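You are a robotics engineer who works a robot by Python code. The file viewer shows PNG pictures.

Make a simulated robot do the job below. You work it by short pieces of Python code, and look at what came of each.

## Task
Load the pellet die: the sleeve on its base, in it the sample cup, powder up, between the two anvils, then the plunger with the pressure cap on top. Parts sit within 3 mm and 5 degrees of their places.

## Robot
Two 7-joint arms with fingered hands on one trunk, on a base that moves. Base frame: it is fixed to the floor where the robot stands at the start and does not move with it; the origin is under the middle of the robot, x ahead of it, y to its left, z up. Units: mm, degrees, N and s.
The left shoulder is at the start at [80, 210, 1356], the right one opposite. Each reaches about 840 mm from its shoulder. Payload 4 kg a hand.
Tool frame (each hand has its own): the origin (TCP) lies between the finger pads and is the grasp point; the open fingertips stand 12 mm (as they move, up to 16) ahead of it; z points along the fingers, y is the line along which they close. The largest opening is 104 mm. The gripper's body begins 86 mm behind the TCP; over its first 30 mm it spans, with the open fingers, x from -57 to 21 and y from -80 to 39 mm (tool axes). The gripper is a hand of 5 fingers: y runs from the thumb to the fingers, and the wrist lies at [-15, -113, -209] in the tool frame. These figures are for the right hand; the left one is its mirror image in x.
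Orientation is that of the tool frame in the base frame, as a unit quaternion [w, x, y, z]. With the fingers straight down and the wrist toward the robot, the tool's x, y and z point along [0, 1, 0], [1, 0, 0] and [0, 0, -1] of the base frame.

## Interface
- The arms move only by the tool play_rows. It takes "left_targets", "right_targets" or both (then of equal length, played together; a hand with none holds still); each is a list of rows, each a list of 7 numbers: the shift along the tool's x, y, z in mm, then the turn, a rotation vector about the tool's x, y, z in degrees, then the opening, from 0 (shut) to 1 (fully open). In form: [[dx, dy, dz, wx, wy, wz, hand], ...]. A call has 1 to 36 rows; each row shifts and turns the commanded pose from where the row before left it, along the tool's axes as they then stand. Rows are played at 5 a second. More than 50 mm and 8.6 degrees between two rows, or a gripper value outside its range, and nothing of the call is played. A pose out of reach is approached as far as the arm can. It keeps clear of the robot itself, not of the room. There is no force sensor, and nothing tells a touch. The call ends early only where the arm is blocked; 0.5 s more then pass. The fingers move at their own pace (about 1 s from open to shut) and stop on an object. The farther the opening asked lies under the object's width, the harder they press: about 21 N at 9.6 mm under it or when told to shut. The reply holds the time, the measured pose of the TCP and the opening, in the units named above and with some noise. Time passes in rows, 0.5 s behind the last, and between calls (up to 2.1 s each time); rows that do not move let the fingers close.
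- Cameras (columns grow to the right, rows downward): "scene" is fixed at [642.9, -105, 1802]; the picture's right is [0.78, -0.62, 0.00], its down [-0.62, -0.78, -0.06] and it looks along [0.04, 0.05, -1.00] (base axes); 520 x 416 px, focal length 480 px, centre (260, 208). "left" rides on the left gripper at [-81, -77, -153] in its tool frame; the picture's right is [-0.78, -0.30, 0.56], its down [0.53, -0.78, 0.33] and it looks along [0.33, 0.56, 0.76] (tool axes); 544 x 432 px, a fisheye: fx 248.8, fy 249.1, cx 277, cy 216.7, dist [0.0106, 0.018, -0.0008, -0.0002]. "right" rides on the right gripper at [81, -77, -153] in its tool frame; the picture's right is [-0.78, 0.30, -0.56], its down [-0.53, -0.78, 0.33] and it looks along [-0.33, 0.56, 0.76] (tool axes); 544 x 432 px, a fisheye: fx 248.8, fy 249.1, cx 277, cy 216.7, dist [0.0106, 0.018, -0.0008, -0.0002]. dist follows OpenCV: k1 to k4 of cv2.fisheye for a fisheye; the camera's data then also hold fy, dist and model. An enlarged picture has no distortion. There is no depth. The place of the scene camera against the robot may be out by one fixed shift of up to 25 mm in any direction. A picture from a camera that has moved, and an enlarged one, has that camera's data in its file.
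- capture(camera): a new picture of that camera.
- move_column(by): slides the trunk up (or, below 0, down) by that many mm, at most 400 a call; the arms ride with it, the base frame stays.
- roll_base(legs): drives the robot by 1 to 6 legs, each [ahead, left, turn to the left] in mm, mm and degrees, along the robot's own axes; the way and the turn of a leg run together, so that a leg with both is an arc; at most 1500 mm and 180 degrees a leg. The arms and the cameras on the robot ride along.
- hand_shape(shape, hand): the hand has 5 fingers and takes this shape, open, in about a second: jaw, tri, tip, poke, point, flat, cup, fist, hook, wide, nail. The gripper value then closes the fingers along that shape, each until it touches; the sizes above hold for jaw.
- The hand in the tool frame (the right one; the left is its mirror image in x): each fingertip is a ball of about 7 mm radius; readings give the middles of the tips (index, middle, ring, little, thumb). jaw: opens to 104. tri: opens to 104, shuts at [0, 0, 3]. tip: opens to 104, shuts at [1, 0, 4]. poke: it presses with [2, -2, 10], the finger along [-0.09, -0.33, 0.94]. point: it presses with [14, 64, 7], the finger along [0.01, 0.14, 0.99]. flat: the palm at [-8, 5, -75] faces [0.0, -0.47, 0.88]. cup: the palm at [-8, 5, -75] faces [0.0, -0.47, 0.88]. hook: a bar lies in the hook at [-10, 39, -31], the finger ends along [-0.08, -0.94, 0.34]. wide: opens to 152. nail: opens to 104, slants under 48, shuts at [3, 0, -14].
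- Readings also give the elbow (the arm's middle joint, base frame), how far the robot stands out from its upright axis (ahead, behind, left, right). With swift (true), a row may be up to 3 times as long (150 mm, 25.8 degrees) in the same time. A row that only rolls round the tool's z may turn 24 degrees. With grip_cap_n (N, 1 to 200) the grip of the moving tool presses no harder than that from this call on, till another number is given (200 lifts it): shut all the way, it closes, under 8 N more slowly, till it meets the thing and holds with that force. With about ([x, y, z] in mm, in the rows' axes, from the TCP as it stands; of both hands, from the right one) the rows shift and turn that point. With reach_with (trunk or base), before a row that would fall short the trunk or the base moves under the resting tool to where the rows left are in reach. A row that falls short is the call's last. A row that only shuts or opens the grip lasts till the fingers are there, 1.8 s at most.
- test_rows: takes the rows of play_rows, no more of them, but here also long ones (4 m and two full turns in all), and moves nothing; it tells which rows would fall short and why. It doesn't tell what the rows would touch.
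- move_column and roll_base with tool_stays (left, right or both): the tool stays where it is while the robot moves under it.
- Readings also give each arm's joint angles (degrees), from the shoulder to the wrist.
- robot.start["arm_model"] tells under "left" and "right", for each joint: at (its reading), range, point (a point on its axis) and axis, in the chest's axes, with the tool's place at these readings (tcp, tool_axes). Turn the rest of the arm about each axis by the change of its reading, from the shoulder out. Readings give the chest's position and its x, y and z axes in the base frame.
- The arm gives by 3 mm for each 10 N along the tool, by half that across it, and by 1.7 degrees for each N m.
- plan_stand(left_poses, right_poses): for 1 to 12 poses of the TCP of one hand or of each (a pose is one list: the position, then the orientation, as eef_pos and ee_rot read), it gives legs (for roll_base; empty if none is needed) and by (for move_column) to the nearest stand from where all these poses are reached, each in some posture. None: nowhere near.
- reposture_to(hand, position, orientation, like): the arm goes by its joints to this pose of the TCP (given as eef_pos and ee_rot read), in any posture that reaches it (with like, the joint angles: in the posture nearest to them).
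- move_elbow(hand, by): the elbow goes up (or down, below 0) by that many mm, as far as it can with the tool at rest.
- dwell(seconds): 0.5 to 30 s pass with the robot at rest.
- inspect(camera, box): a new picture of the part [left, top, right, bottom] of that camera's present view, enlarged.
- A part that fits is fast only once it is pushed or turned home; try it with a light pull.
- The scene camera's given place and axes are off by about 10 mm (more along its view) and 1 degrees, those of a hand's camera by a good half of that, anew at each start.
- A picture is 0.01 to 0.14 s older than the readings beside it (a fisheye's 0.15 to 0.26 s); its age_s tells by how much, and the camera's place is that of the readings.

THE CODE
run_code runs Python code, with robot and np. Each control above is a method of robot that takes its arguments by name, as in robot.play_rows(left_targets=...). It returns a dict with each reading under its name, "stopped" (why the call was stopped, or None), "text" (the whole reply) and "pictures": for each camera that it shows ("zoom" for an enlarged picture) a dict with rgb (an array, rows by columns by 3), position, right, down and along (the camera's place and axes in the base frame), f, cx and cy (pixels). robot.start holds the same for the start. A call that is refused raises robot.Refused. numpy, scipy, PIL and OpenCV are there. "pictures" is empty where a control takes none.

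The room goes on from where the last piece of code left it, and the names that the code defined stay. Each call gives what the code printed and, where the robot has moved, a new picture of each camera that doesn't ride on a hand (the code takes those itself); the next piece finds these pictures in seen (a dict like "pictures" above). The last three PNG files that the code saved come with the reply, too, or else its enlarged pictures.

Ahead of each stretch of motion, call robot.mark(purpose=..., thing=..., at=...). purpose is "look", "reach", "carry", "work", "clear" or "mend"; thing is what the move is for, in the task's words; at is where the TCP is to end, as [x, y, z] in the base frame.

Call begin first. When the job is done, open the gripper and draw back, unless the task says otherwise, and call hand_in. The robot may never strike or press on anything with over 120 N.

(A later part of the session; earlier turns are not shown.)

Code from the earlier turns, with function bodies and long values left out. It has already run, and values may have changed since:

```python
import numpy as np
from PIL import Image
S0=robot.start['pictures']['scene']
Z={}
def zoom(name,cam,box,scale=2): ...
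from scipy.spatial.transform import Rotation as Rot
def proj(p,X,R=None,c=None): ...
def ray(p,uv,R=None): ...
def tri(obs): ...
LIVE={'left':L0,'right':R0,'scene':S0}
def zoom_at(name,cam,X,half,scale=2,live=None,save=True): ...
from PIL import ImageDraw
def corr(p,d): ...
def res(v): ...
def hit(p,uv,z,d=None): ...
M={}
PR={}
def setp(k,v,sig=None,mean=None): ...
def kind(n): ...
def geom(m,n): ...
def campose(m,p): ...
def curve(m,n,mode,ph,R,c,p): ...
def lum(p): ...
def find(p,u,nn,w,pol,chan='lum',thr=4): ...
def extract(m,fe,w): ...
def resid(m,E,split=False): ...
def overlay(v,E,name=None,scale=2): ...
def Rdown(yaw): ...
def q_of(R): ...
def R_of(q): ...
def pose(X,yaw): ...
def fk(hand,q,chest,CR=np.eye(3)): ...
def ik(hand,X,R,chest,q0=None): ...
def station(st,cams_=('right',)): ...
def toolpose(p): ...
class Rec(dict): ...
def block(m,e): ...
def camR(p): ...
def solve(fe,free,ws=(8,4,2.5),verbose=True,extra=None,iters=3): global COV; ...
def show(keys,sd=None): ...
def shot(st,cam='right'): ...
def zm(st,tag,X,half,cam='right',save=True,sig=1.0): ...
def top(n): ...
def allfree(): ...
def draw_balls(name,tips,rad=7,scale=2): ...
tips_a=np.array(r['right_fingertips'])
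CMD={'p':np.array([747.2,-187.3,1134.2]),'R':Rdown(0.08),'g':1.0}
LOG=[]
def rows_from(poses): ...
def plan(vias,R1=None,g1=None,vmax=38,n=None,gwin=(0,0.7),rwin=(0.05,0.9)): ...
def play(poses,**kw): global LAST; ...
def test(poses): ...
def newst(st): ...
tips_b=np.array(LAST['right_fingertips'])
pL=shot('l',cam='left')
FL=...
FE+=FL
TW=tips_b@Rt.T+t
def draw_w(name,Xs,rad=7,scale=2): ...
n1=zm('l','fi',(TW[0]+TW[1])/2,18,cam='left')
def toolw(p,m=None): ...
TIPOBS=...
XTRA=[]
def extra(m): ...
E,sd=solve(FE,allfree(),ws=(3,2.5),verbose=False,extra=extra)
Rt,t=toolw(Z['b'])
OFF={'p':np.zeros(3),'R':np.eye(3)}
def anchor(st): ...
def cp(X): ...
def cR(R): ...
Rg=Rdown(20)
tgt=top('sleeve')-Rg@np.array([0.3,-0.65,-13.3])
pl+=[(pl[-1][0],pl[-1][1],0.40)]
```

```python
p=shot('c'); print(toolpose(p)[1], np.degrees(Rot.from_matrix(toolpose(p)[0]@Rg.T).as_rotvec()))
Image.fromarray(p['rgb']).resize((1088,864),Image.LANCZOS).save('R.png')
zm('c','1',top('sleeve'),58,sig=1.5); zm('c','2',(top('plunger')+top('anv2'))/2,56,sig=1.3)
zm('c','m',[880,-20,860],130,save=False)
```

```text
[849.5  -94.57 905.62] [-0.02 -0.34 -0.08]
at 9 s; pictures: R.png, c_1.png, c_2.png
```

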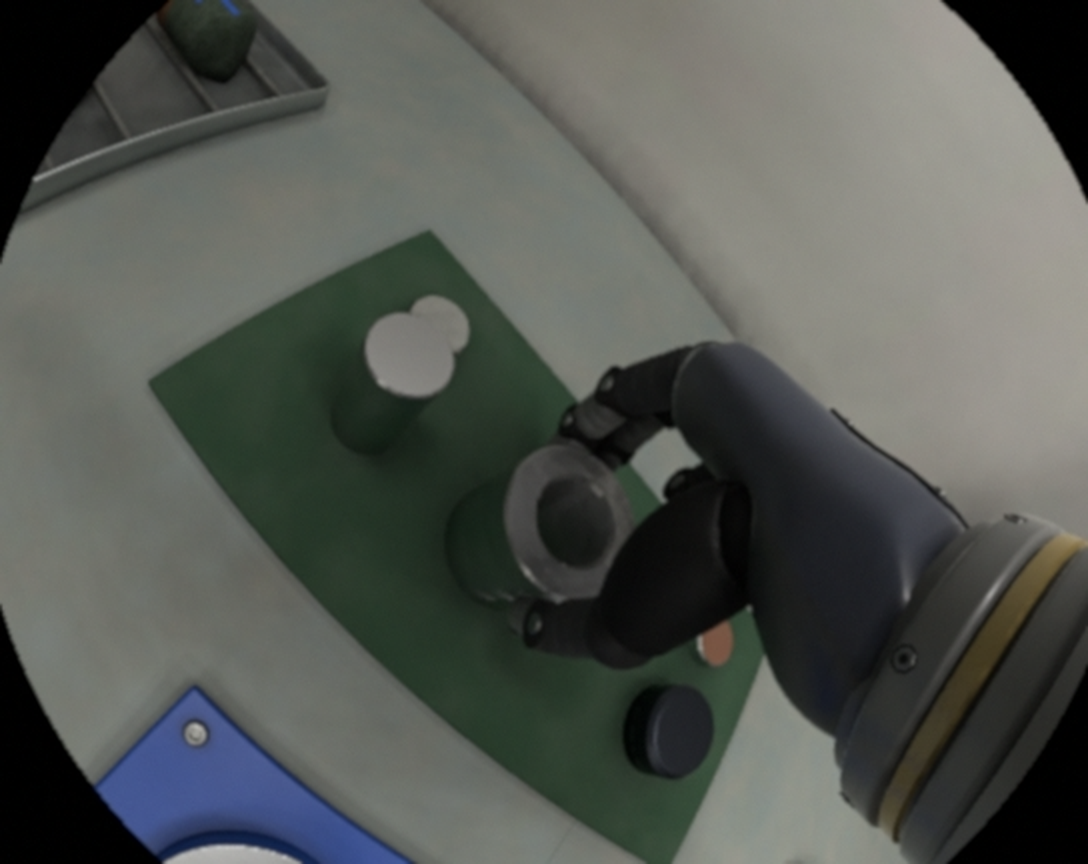

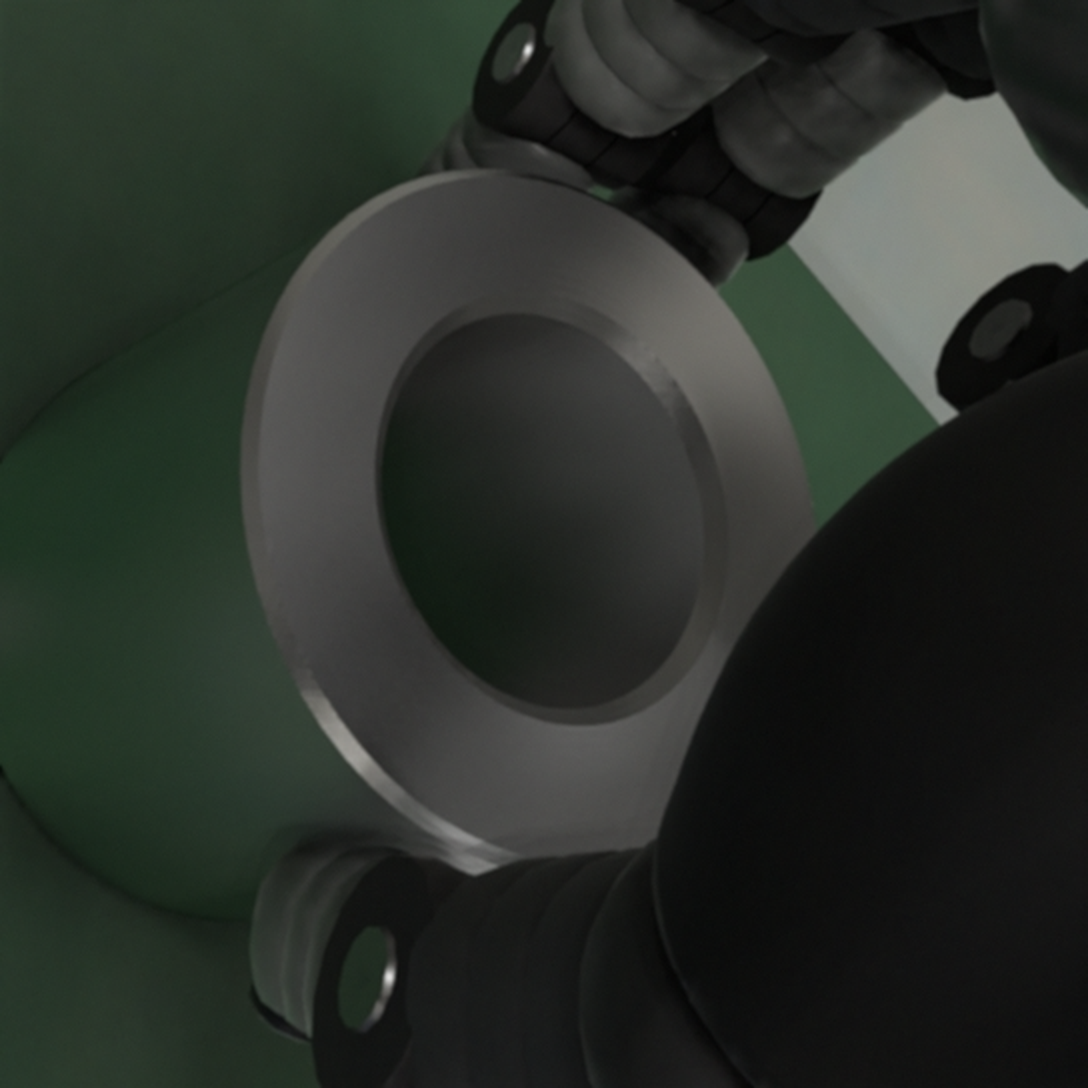

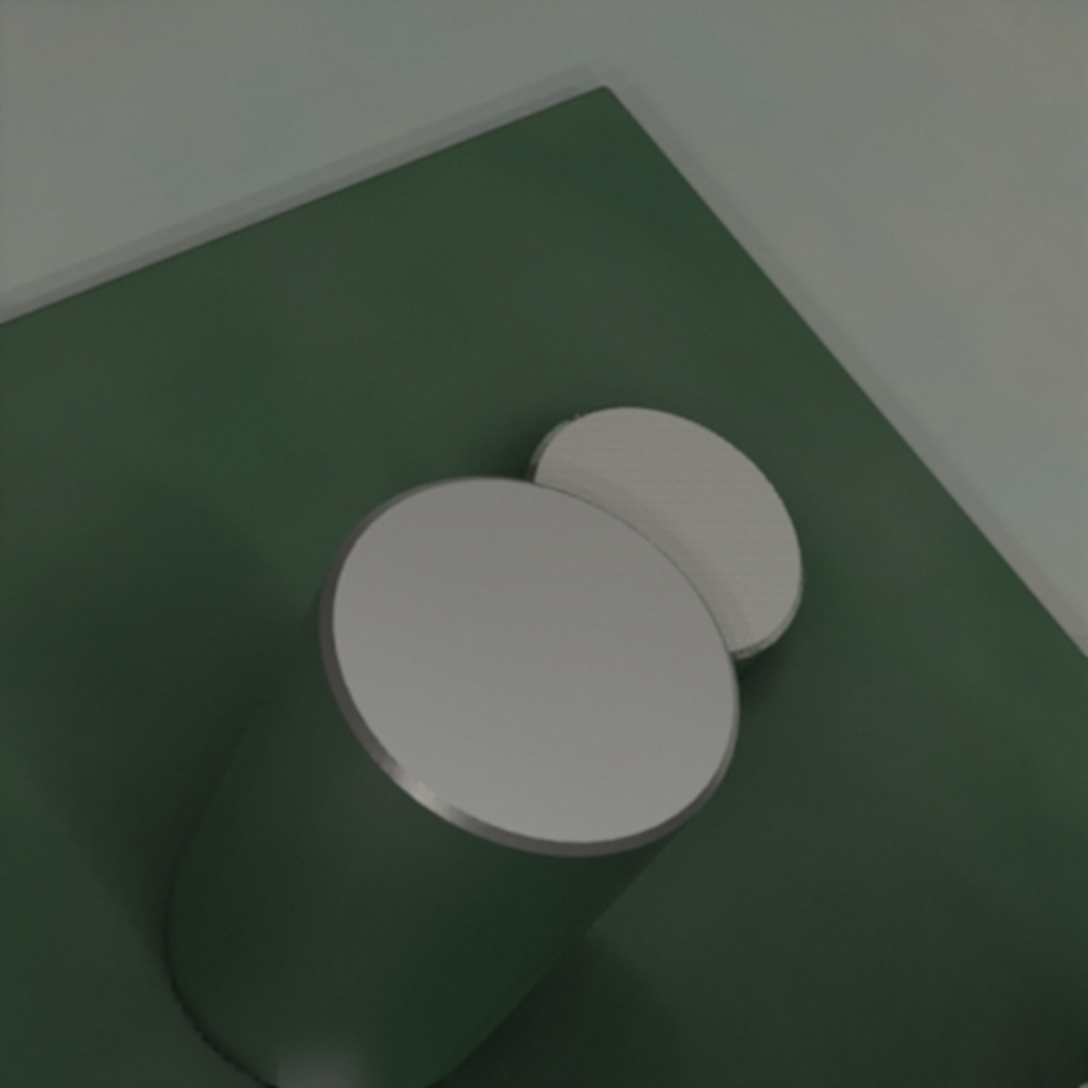

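```python
_curve=curve
def axis_frame(m,key):
    return np.array([m[key+'.x'],m[key+'.y'],m[key+'.z']]),Rot.from_rotvec(np.radians([m[key+'.tx'],m[key+'.ty'],0])).as_matrix()
_geom=geom
def geom(m,n):
    if '#' in n:
        k,key=n.split('#'); X,_=axis_frame(m,'#'+key)
        if k=='bore': return (*X,m['bore.r'],-m['bore.c'])
        if k=='powder': return (X[0],X[1],X[2]+m['powder.h'],m['powder.r'],0)
        return (*X,m[k+'.r'],m[k+'.c'])
    return _geom(m,n)
def curve(m,n,mode,ph,R,c,p):
    if n=='mat' or ('#' not in n and mode in 'TCH'): return _curve(m,n,mode,ph,R,c,p)
    x,y,z,r,ch=geom(m,n); k=kind(n.split('#')[0]); Q=axis_frame(m,'#'+n.split('#')[1])[1] if '#' in n else np.eye(3); X=np.array([x,y,z])
    def cir(r,dz,ph): return proj(p,X+np.c_[r*np.cos(ph),r*np.sin(ph),np.zeros(len(ph))+dz]@Q.T,R,c)
    if mode in('S+','S-'):  # side silhouettes, ph = share of the height
        cl=Q.T@(c-X); a=np.arctan2(cl[1],cl[0])+(1 if mode=='S+' else -1)*np.arccos(r/np.hypot(cl[0],cl[1])); A=np.full(len(ph),a); dz=-ph*m[k+'.h']
        u=cir(r,dz,A); t=cir(r,dz-.01,A)-u; nn=np.c_[-t[:,1],t[:,0]]; nn/=np.linalg.norm(nn,axis=1)[:,None]
        nn*=np.sign(((cir(r+.1,dz,A)-u)*nn).sum(1))[:,None]; return u,nn
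    if mode=='B': rr,dz=r,-m[k+'.h']+(abs(ch) if k!='cap' else 0)
    elif mode=='T': rr,dz=r-ch,0
    else: rr,dz=r,-abs(ch)
    u=cir(rr,dz,ph); t=cir(rr,dz,ph+1e-3)-u; nn=np.c_[-t[:,1],t[:,0]]; nn/=np.linalg.norm(nn,axis=1)[:,None]
    if mode=='H':
        T=cir(r-ch,0,ph); u=np.where((((u-T)*nn).sum(1)>0)[:,None],u,T)
    return u,nn
def extract(m,fe,w):
    out=[]
    for v,n,mode,pol,o in fe:
        p=Z[v]; R,c=campose(m,p)
        if n=='mat' or mode[0]=='S': ph=np.linspace(*o.get('span',(0.03,0.97)),o.get('n',120 if n=='mat' else 25))
        else:
            x,y,*_=geom(m,n); a0=np.arctan2(c[1]-y,c[0]-x)
            arcs=o.get('arc',[(0,360)]); ph=np.concatenate([a0+np.radians(np.arange(a,b,o.get('step',5))) for a,b in arcs])
        u,nn=curve(m,n,mode,ph,R,c,p); e,ok=find(p,u,nn,w*o.get('w',1),pol,o.get('chan','lum'),o.get('thr',3))
        if ok.sum()>=3: out.append((v,n,mode,ph[ok],e[ok]))
    return out
def newobj(key,X,tilt=(0,0),st=2.0,sz=None):
    for a,v in zip('xyz',X): setp(f'{key}.{a}',v,sz if (a=='z' and sz) else 20)
    setp(key+'.tx',tilt[0],st); setp(key+'.ty',tilt[1],st)
    return [f'{key}.{a}' for a in('x','y','z','tx','ty')]
def stp(st): return [f'{st}.{i}' for i in range(6)]
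def wire(v,items,name=None,gamma=0.7,scale=2):
    """model curves with angle labels, to choose arcs"""
    p=Z[v]; im=Image.fromarray(p['rgb']); im=im.resize((im.width*scale,im.height*scale),Image.LANCZOS).point(lambda a:int(255*(a/255)**gamma)); d=ImageDraw.Draw(im); R,c=campose(M,p)
    for n,modes in items:
        x,y,*_=geom(M,n); a0=np.arctan2(c[1]-y,c[0]-x)
        for j,mode in enumerate(modes.split()):
            A=np.arange(-90,91,10) if mode=='B' else np.arange(0,360,10)
            u,_=curve(M,n,mode,np.linspace(0,1,12) if mode[0]=='S' else a0+np.radians(A),R,c,p)
            for i,a in enumerate(u*scale):
                d.ellipse([a[0]-1.5,a[1]-1.5,a[0]+.5,a[1]+.5],fill=(255,0,0) if j%2==0 else (0,255,255))
                if j==0 and mode[0]!='S' and A[i]%30==0: d.text((a[0]+3,a[1]+3),str(A[i]),fill=(255,255,0))
    im.save((name or 'w_'+v)+'.png')
FC=[('c_2','plunger','T',-1,{'arc':[(40,140),(220,350)]}),('c_2','anv2','T',-1,{'arc':[(100,270)]}),('c_m','mat','AD',0,{'n':40,'span':(0.7,0.97)}),('c_m','mat','DC',0,{'n':60})]
zm('c','3',top('cap'),34,save=False); FC.append(('c_3','cap','T',-1,{'thr':1.5,'arc':[(60,300)]}))
solve(FC[:4],stp('c'),ws=(24,12,6,3),verbose=True)
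ko=newobj('#s1',top('sleeve'))
FH=[('c_1','sleeve#s1','C',-1,{'arc':[(-50,55)]}),('c_1','sleeve#s1','T',-1,{'arc':[(190,225)]}),('c_1','bore#s1','C',1,{'arc':[(70,290)],'thr':2}),('c_1','bore#s1','T',1,{'arc':[(-30,130)],'thr':2})]
E,sd=solve(FH[:2],ko[:2],ws=(20,10),verbose=False)
E,sd=solve(FH,ko,ws=(5,3),verbose=True); show(ko,sd); print(top('sleeve'))
anchor('c'); Rt,t=toolw(Z['c']); print('in tool',Rt.T@(axis_frame(M,'#s1')[0]-t))
wire('c_1',[('sleeve#s1','T C B S+ S-'),('bore#s1','T C')]); wire('c_3',[('cap','T C B')])
```

```text
c_2:plunger:T n=44 0.24/0.18 | c_2:anv2:T n=33 -0.05/0.14 | c_m:mat:AD n=40 -0.18/0.17 | c_m:mat:DC n=60 0.04/0.05 | 
c_1:sleeve#s1:C n=18 -0.03/0.14 | c_1:sleeve#s1:T n=7 -0.12/0.08 | c_1:bore#s1:C n=33 0.05/0.05 | c_1:bore#s1:T n=28 -0.26/0.18 | 
#s1.x=846.77±0.26, #s1.y=-93.46±0.16, #s1.z=918.06±0.39, #s1.tx=0.27±0.34, #s1.ty=0.27±0.32
[847.28 -93.45 917.31]
tool [848.19 -94.68 904.44] offset [-1.09  1.88 -0.25] rot [-0.01  0.07 -0.17]
in tool [  1.61  -0.85 -13.63]
at 9 s; pictures: w_c_1.png, w_c_3.png
```

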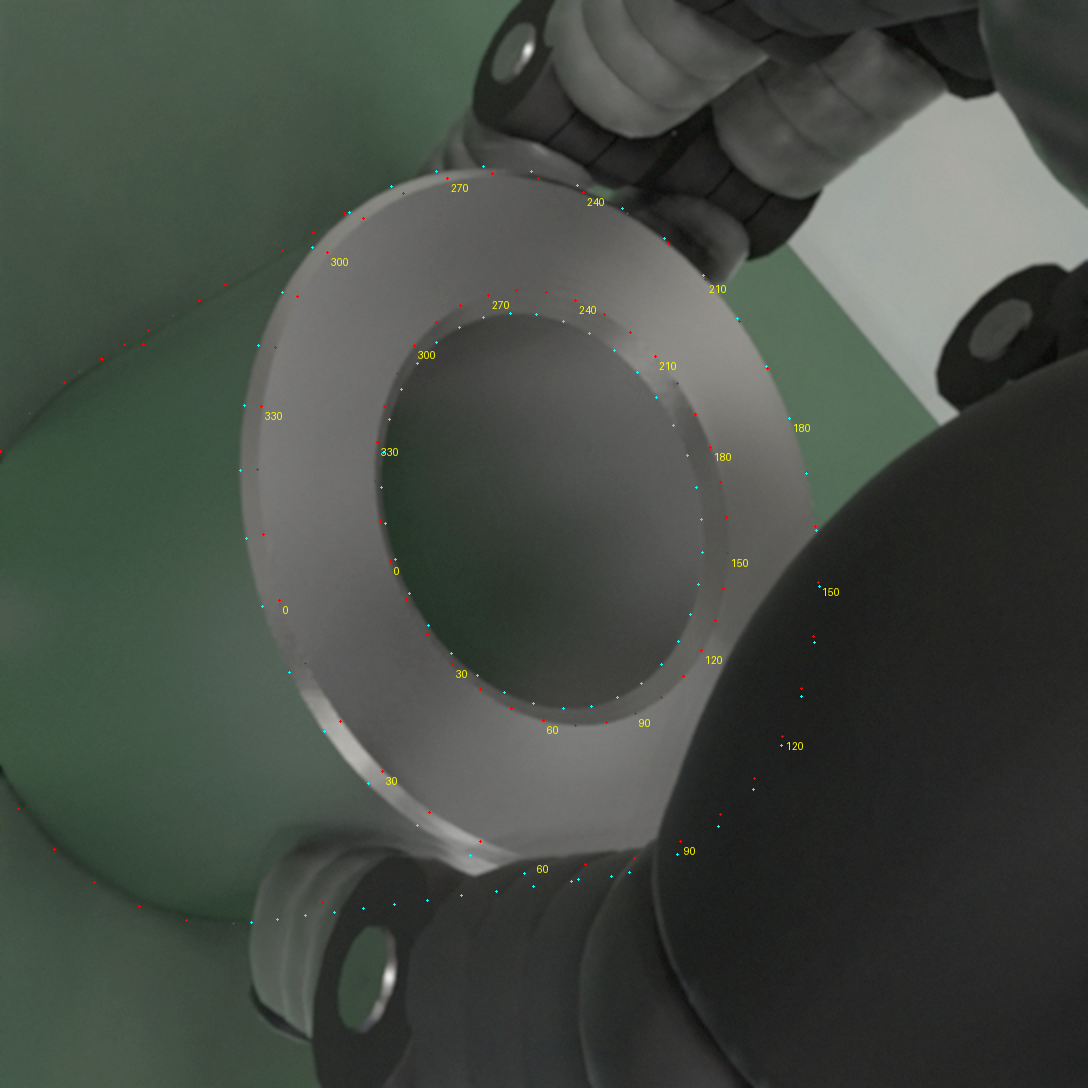

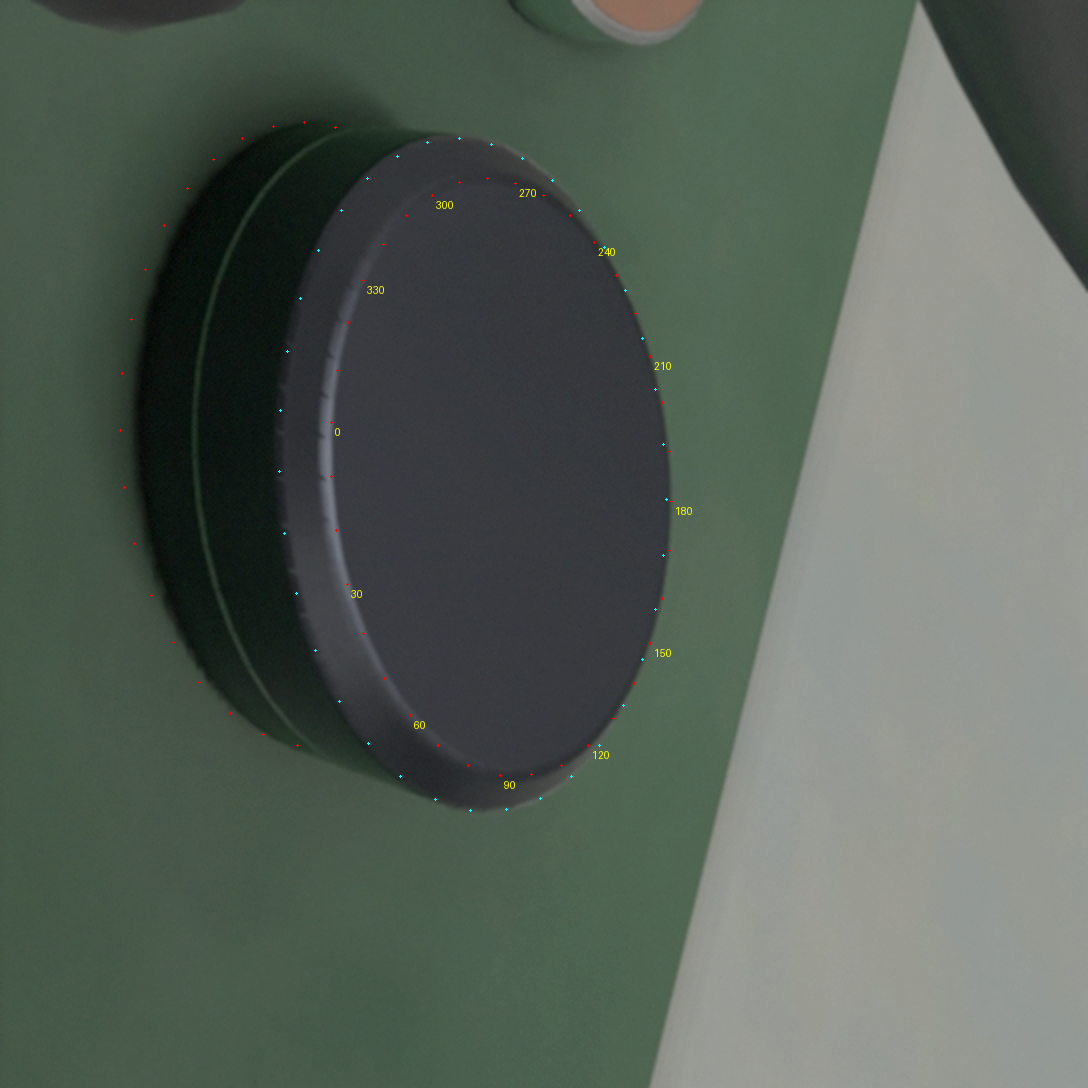

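```python
held=Rt.T@(axis_frame(M,'#s1')[0]-t)   # sleeve top centre in the tool
Rd=Rdown(20); b=top('boss')
tgt=np.array([b[0],b[1],b[2]+8+M['sleeve.h']])-Rd@held
robot.mark(purpose='carry',thing='sleeve',at=[float(tgt[0]),float(tgt[1]),float(tgt[2]-15.7)])
s0=CMD['p'].copy(); e0=cp(tgt)
pl=plan([s0+[0,0,22],s0+(e0-s0)*[.15,.15,0]+[0,0,50],s0+(e0-s0)*[.85,.85,0]+[0,0,52],e0],cR(Rd),vmax=28)
play(pl)
```

```text
t=12.7 rows=13 stopped=None pos=[659.0, -115.6, 939.9] err=[-0.43  2.34  0.29] roterr=[ 0.11 -0.15 -0.22] open=42.4
  tips [9.0, 28.3, 4.1] [-8.9, 27.9, 3.8] [-0.1, -29.2, 2.8] q [13.8, -19.9, -10.3, 119.2, 12.5, -65.6, -26.8] chest [303.9, 41.4, 1356.2]
at 13 s; pictures: scene
```

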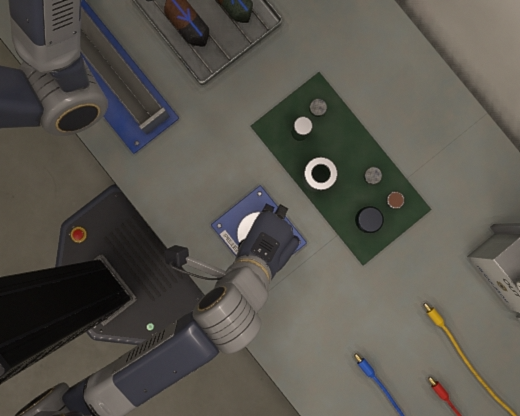

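```python
p=shot('d'); Rt,t=toolw(p); print(t, np.degrees(Rot.from_matrix(Rt@Rd.T).as_rotvec()))
Image.fromarray(p['rgb']).resize((1088,864),Image.LANCZOS).save('R.png')
ko=newobj('#s2',Rt@held+t)
zm('d','1',top('sleeve#s2'),58,sig=1.5); zm('d','2',top('disc')+[0,0,5],58,sig=1.5)
wire('d_1',[('sleeve#s2','T C B S+ S-'),('bore#s2','T C')]); wire('d_2',[('disc','T'),('sleeve#s2','B S+ S-')])
```

```text
[ 659.22 -116.38  939.53] [ 0.04 -0.27 -0.18]
at 13 s; pictures: d_2.png, w_d_1.png, w_d_2.png
```

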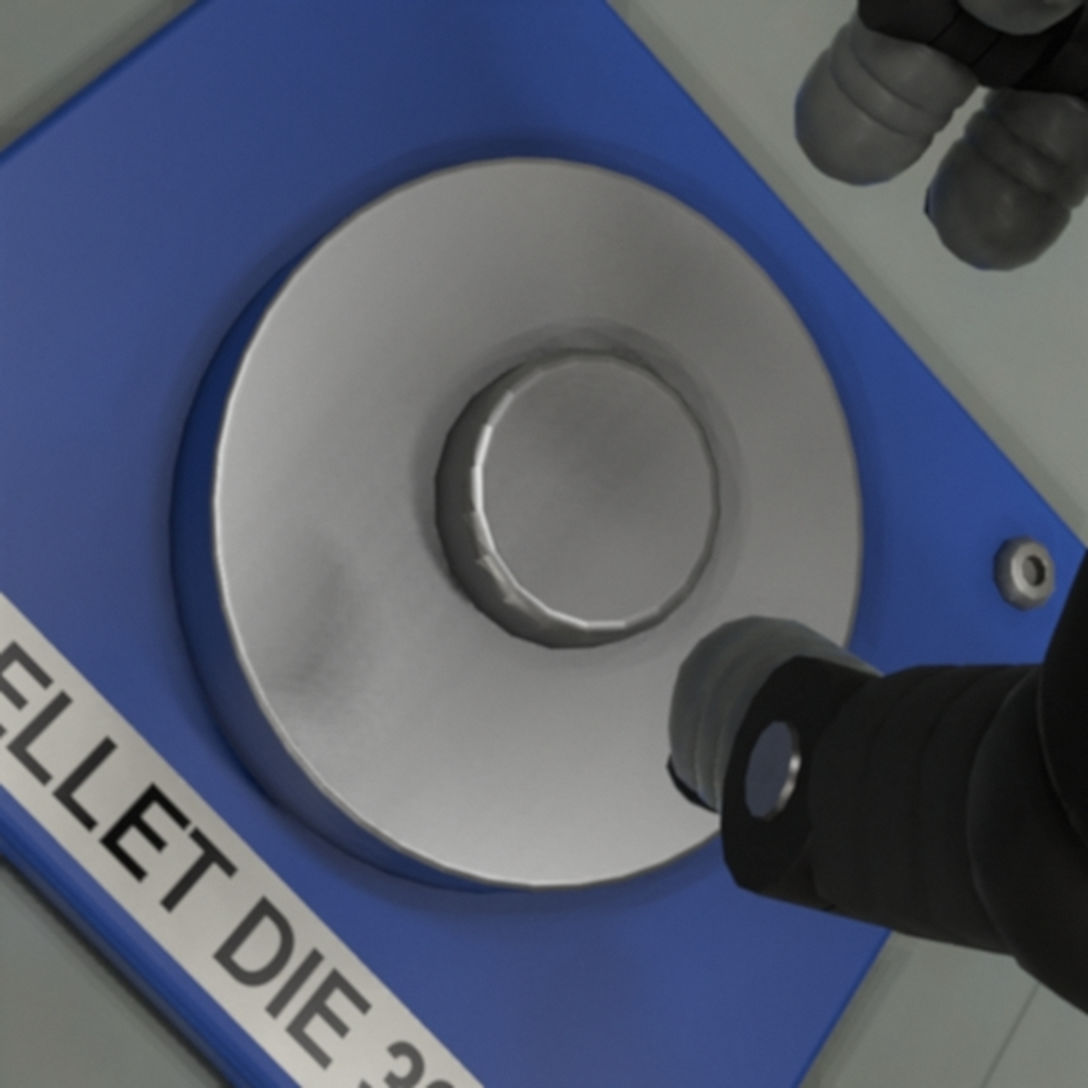

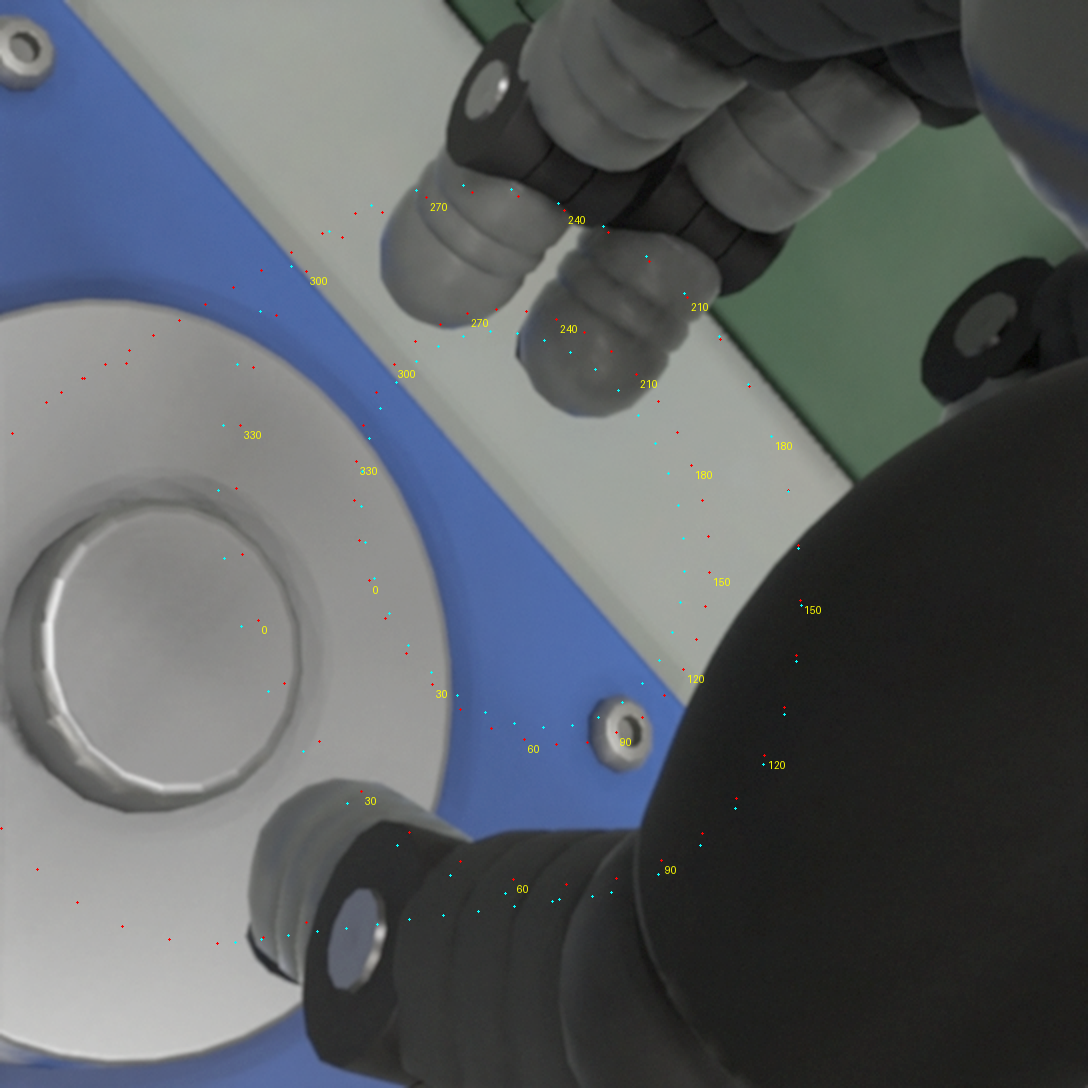

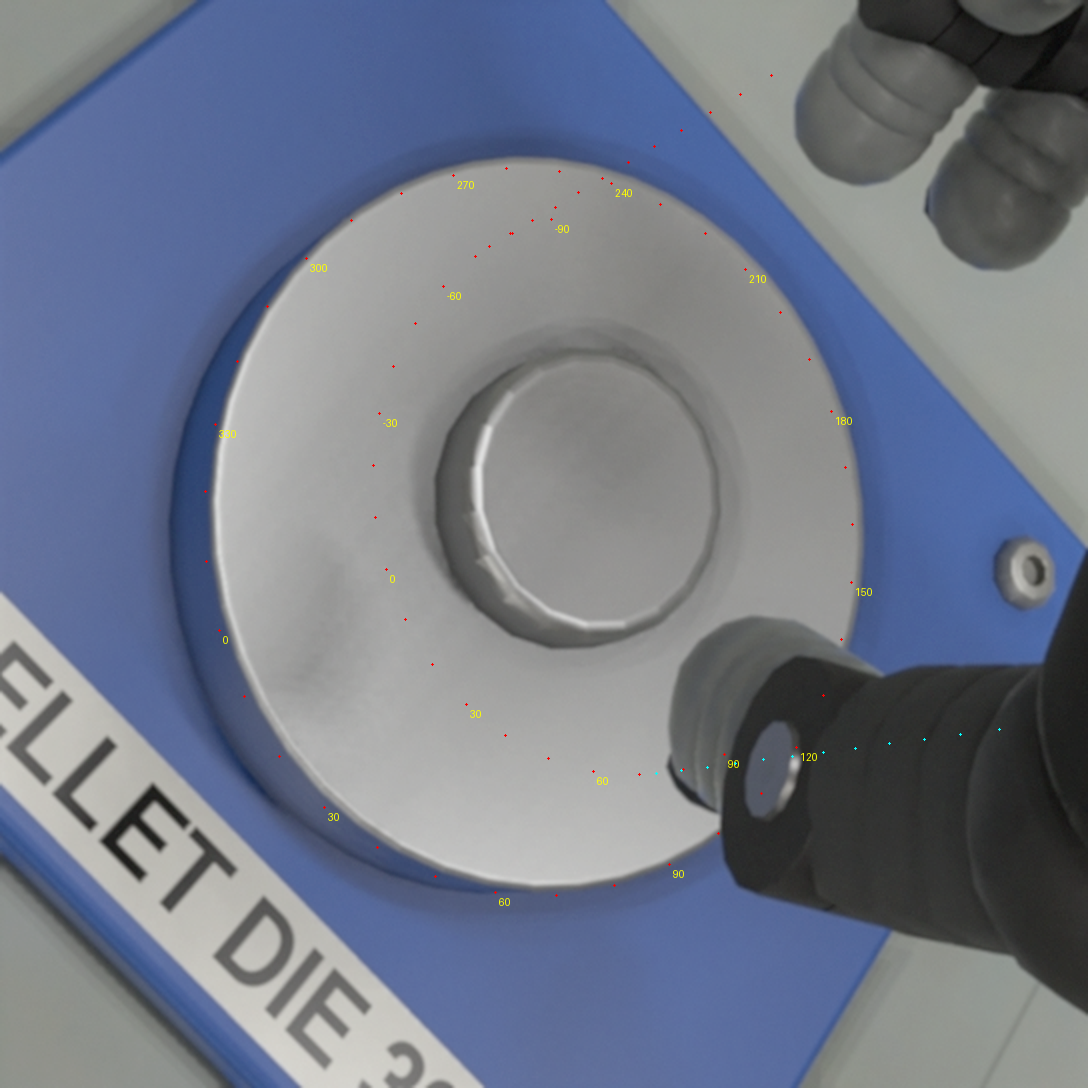

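```python
def rayc(v,uv):
    R,c=campose(M,Z[v]); return c,ray(Z[v],np.array(uv)/2,R)
def tric(obs):
    A=np.zeros((3,3));b=np.zeros(3); rs=[rayc(*o) for o in obs]
    for c,d in rs: P=np.eye(3)-np.outer(d,d); A+=P; b+=P@c
    X=np.linalg.solve(A,b); return X,[round(float(np.linalg.norm(np.cross(X-c,d))),2) for c,d in rs]
Rt,t=toolw(Z['b']); PIN={}
for n,o in {'thumbIP':[('b_th',(702,370)),('l_th',(490,518))],'DIP':[('b_fi',(493,241)),('l_fi',(344,604))],'PIP':[('b_fi',(787,52)),('l_fi',(417,463))]}.items():
    X,e=tric(o); PIN[n]=Rt.T@(X-t); print(n,PIN[n],e)
def at_x(v,uv,x):
    c,d=rayc(v,uv); Rt,t=toolw(Z[v]); c=Rt.T@(c-t); d=Rt.T@d; return c+d*(x-c[0])/d[0]
print('c DIP',at_x('c_1',(513,52),PIN['DIP'][0]),'d DIP',at_x('d_1',(487,90),PIN['DIP'][0]))
print('c IP',at_x('c_1',(367,978),PIN['thumbIP'][0]),'d IP',at_x('d_1',(355,938),PIN['thumbIP'][0]))
tips_d=np.array(LAST['right_fingertips']); Rt,t=toolw(Z['d'])
n1=zm('d','fi',Rt@((tips_d[0]+tips_d[1])/2)+t,28); draw_balls(n1,tips_d[:2])
n1=zm('d','th',Rt@(tips_d[4])+t,28); draw_balls(n1,tips_d[4:])
LIVE['scene']=dict(seen['scene'],cam='scene')
X=hit(S0,(321,173),917.3,np.array([M[f'scene{i}'] for i in range(6)])); print(X)
zm('d','S',X,(43,35),cam='scene')
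```

```text
thumbIP [  8.29 -50.81 -16.83] [0.11, 0.11]
DIP [ 16.72  49.45 -11.4 ] [0.05, 0.05]
PIP [ 18.    46.23 -36.56] [0.0, 0.0]
c DIP [16.72 39.16 -8.29] d DIP [16.72 36.71 -8.45]
c IP [  8.29 -42.48 -18.19] d IP [  8.29 -38.26 -16.75]
[810.29 -97.37 917.3 ]
at 13 s; pictures: d_fi.png, d_th.png, d_S.png
```

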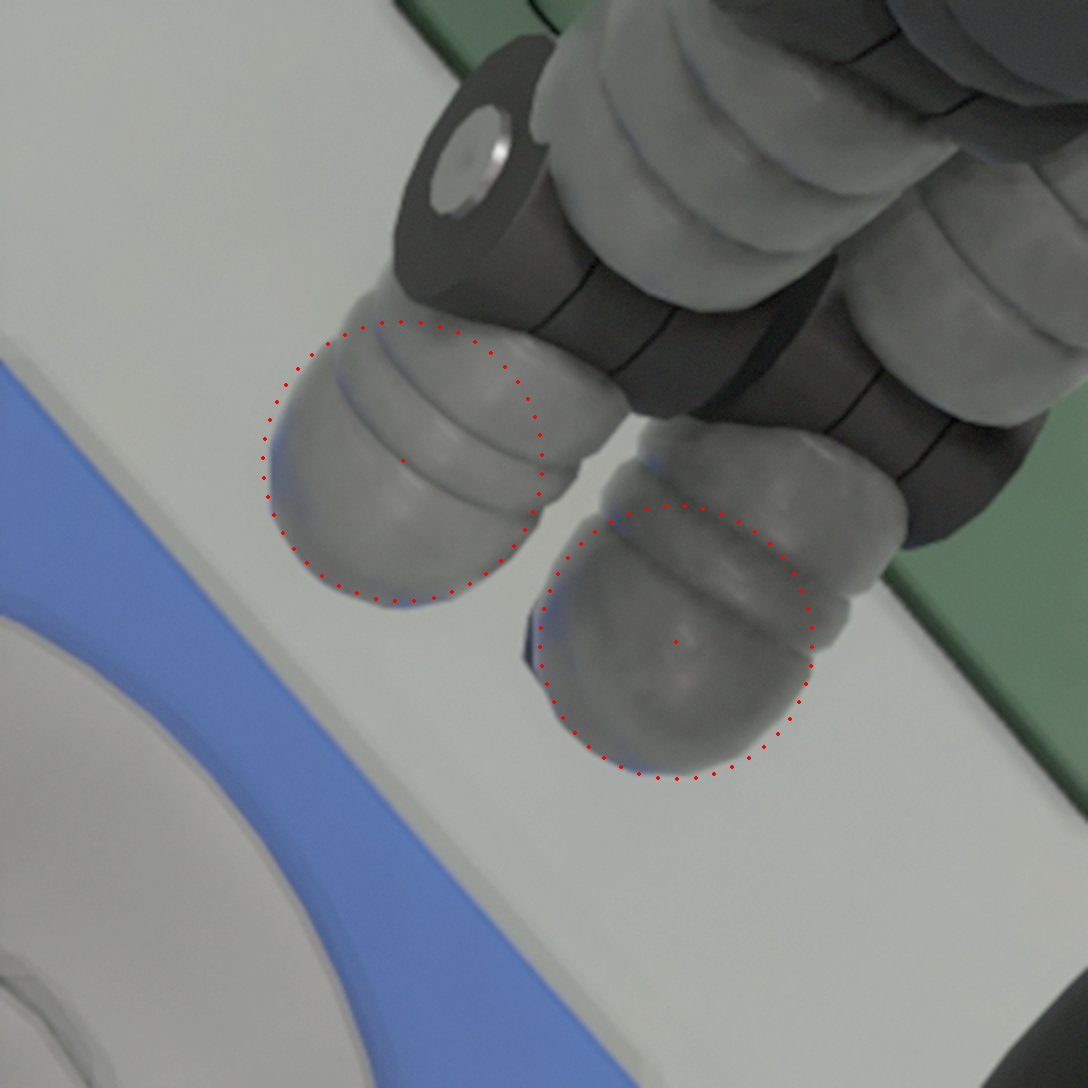

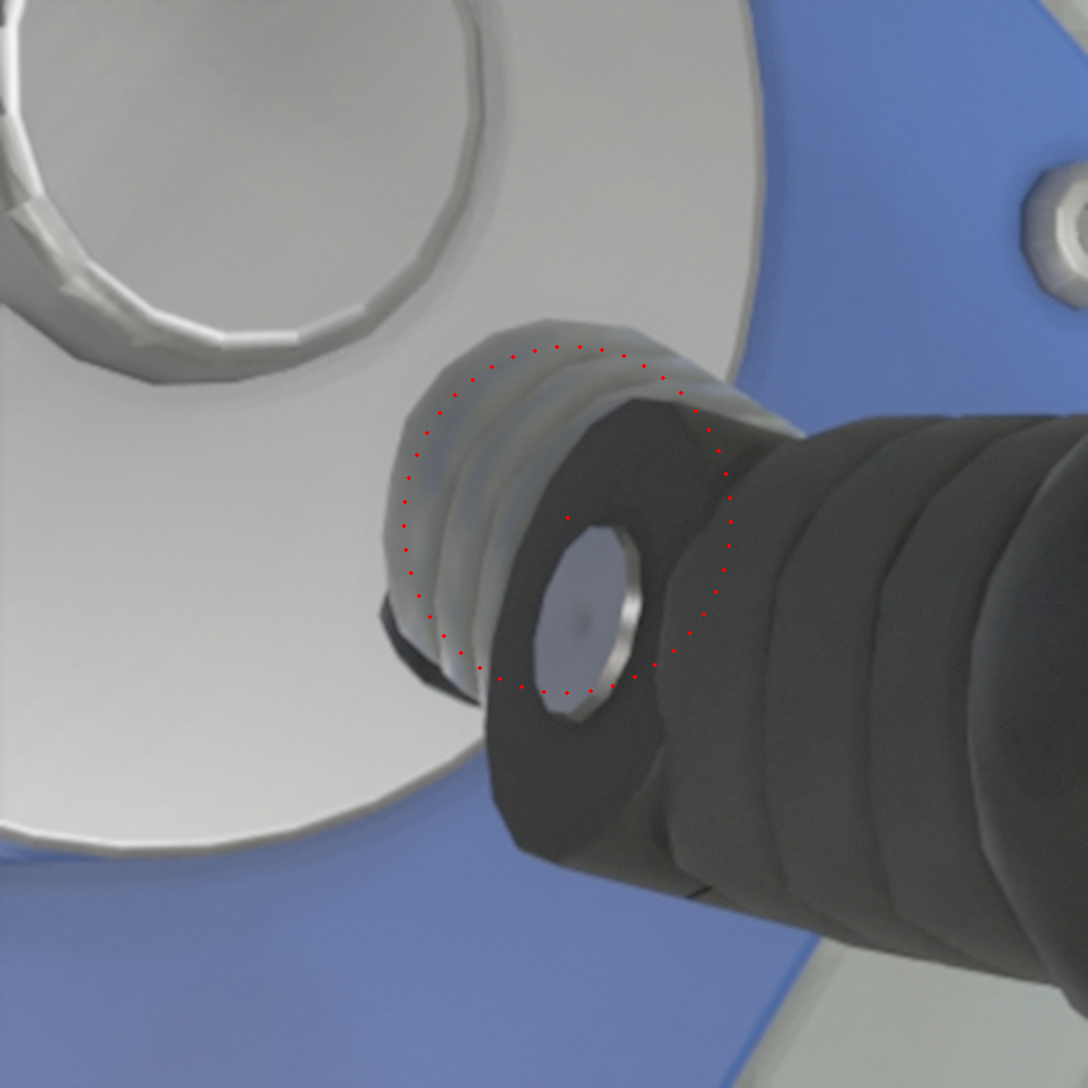

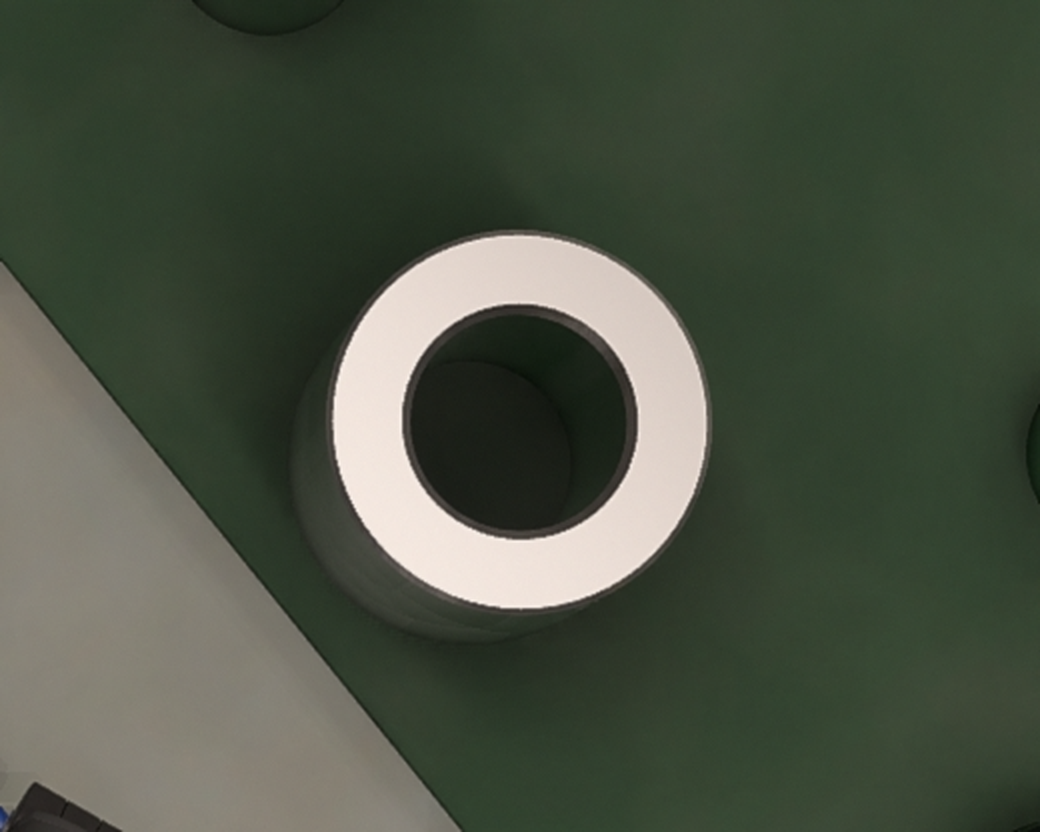

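```python
for k in [k for k in M if k.startswith('#s2')]: M.pop(k); PR.pop(k,None)
FD=[('d_2','disc','H',-1,{'arc':[(-210,85)],'step':3}),('d_2','boss','C',-1,{'arc':[(-50,50)]})]
solve(FD[:1],stp('d'),ws=(14,7,4),verbose=False)
k3=newobj('#s3',X,st=0.02)
FS=[('d_S','sleeve#s3','T',-1,{}),('d_S','bore#s3','T',1,{})]
solve(FS,k3[:2],ws=(10,4),verbose=False)
TIPOBS+=[('d_fi','d',tips_d[0],(406,467),8),('d_fi','d',tips_d[1],(671,640),8),('d_th','d',tips_d[4],(565,512),14)]
XTRA.append(lambda m:[(m['#s3.z']-m['mat.z']-m['sleeve.h'])/0.05,(m['#s1.z']-m['mat.z']-m['sleeve.h'])/0.2])
FE+=FC[:4]+FH+FD[:1]+FS
E,sd=solve(FE,allfree(),ws=(3,2.5),verbose=('c_','d_'),extra=extra)
print(np.array(extra(M)))
show([k for k in allfree() if k.startswith(('right','mat','boss','disc','#','sleeve','c.','d.'))],sd)
anchor('d'); print('c',toolw(Z['c'])[1]-LOG[1][0]['p'],'b',toolw(Z['b'])[1]-LOG[0][0]['p'])
```

```text
c_2:plunger:T n=43 0.01/0.22 | c_2:anv2:T n=32 -0.09/0.13 | c_m:mat:AD n=40 -0.11/0.11 | c_m:mat:DC n=60 0.03/0.04 | c_1:sleeve#s1:C n=19 -0.10/0.09 | c_1:sleeve#s1:T n=7 -0.11/0.08 | c_1:bore#s1:C n=33 0.16/0.14 | c_1:bore#s1:T n=26 0.09/0.21 | d_2:disc:H n=94 -0.09/0.24 | d_S:sleeve#s3:T n=72 0.01/0.06 | d_S:bore#s3:T n=72 -0.14/0.14 | 
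[-0.62 -1.01  0.2  -0.26  0.03 -0.05 -0.55  0.62  1.15  0.09 -0.46 -0.04 -0.05 -0.14 -0.39 -0.56  0.55  0.35  0.24  0.34 -0.03  0.4 ]
right0=-1.18±0.34, right1=-1.51±0.42, right2=-1.81±0.88, right3=0.20±0.10, right4=-0.04±0.08, right5=0.84±0.10, boss.x=657.45±0.67, boss.y=-114.75±0.59, sleeve.x=847.68±0.74, sleeve.y=-93.40±0.57, mat.z=860.89±1.00, boss.z=888.48±0.94, disc.z=880.72±0.94, sleeve.h=57.03±0.28, sleeve.r=29.13±0.07, sleeve.c=0.96±0.04, boss.r=14.72±0.06, boss.c=0.45±0.06, disc.r=39.85±0.09, disc.c=0.35±0.05, c.0=-0.57±0.55, c.1=-0.14±0.53, c.2=-1.15±0.56, c.3=0.04±0.07, c.4=0.03±0.06, c.5=0.00±0.07, #s1.x=847.56±0.76, #s1.y=-93.53±0.60, #s1.z=918.00±0.92, #s1.tx=0.13±0.35, #s1.ty=-0.03±0.27, d.0=-1.22±0.49, d.1=0.17±0.48, d.2=0.56±0.54, d.3=-0.02±0.10, d.4=0.03±0.10, d.5=0.00±0.10, #s3.x=810.18±0.71, #s3.y=-97.97±0.56, #s3.z=917.92±0.90, #s3.tx=0.00±0.02, #s3.ty=0.00±0.02
tool [ 658.   -116.21  940.09] offset [-1.43  1.74  0.48] rot [ 0.01 -0.17 -0.35]
c [-0.35  1.85 -0.22] b [-0.67  2.98 -0.43]
at 13 s; pictures: none, as the robot has not moved
```

```python
OFF['p']=np.array([-0.6,2.0,-0.2]); OFF['R']=Rot.from_rotvec(np.radians([0,0.1,-0.2])).as_matrix()
Rg=Rdown(20); tgt=top('sleeve#s3')-Rg@np.array([-4.5,-0.5,-22])
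robot.mark(purpose='mend',thing='sleeve',at=[float(a) for a in tgt])
r=robot.hand_shape(shape='jaw',hand='right'); CMD['g']=1.0; print(r['right_eef_pos'],r['right_opening'])
pl=plan([cp([740,-105,952]),cp(tgt+[-10,-1,48]),cp(tgt+[0,0,28]),cp(tgt)],cR(Rg),0.76,vmax=34,gwin=(0.3,0.9))
print(np.array([p_[0]+OFF['p'] for p_ in pl]))
play(pl)
```

```text
[659.1, -115.5, 939.9] 101.6
[[ 665.19 -115.22  941.38]
 [ 682.44 -113.14  945.82]
 [ 707.82 -109.75  950.12]
 [ 738.21 -105.28  951.99]
 [ 770.04  -99.62  950.25]
 [ 799.56  -94.52  943.68]
 [ 809.11  -93.57  920.55]
 [ 809.11  -93.57  902.61]
 [ 809.11  -93.57  895.92]]
t=15.9 rows=9 stopped=None pos=[810.1, -96.3, 897.2] err=[ 0.39 -0.73  1.08] roterr=[-0.03  0.26 -0.09] open=78.0
  tips [6.6, 45.8, 4.1] [-10.6, 45.3, 3.6] [0.0, -46.2, 3.2] q [9.6, 9.9, -15.5, 86.3, 12.3, -59.9, -16.1] chest [304.3, 39.4, 1354.6]
at 16 s; pictures: scene
```

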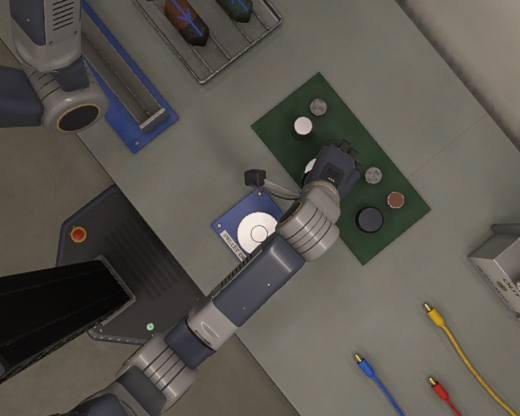

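```python
p=shot('e'); Rt,t=toolw(p); print(t, np.degrees(Rot.from_matrix(Rt@Rg.T).as_rotvec()))
Image.fromarray(p['rgb']).resize((1088,864),Image.LANCZOS).save('R.png')
zm('e','1',top('sleeve#s3'),62,sig=1.5,save=False); zm('e','2',(top('plunger')+top('anv2'))/2,50,sig=1.3,save=False); zm('e','m',[880,-20,860],130,save=False)
F1=[('e_2','plunger','T',-1,{'arc':[(40,140),(220,350)]}),('e_m','mat','AD',0,{'n':40,'span':(0.7,0.97)}),('e_m','mat','DC',0,{'n':60}),
('e_1','sleeve#s3','C',-1,{'arc':[(-50,40)]}),('e_1','bore#s3','C',1,{'arc':[(180,290)],'thr':2})]
solve(F1[:4],stp('e'),ws=(20,10,5),verbose=False); E,sd=solve(F1,stp('e'),ws=(4,3))
anchor('e'); Rt,t=toolw(Z['e']); print('in tool',Rt.T@(top('sleeve#s3')-t)); print(LAST['right_fingertips'])
wire('e_1',[('sleeve#s3','T C B S+ S-'),('bore#s3','T C')])
```

```text
[810.   -94.74 896.52] [-0.01 -0.   -0.07]
e_2:plunger:T n=41 0.22/0.19 | e_m:mat:AD n=40 -0.04/0.04 | e_m:mat:DC n=60 0.02/0.05 | e_1:sleeve#s3:C n=10 -0.05/0.09 | e_1:bore#s3:C n=22 -0.19/0.16 | 
tool [809.85 -93.88 896.05] offset [ 0.14  1.69 -0.06] rot [-0.05  0.17 -0.22]
in tool [ -3.97  -1.12 -21.86]
[[6.6, 45.8, 4.1], [-10.6, 45.3, 3.6], [-27.2, 48.6, 0.1], [-43.6, 47.9, -15.7], [0.0, -46.2, 3.2]]
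at 16 s; pictures: R.png, w_e_1.png
```

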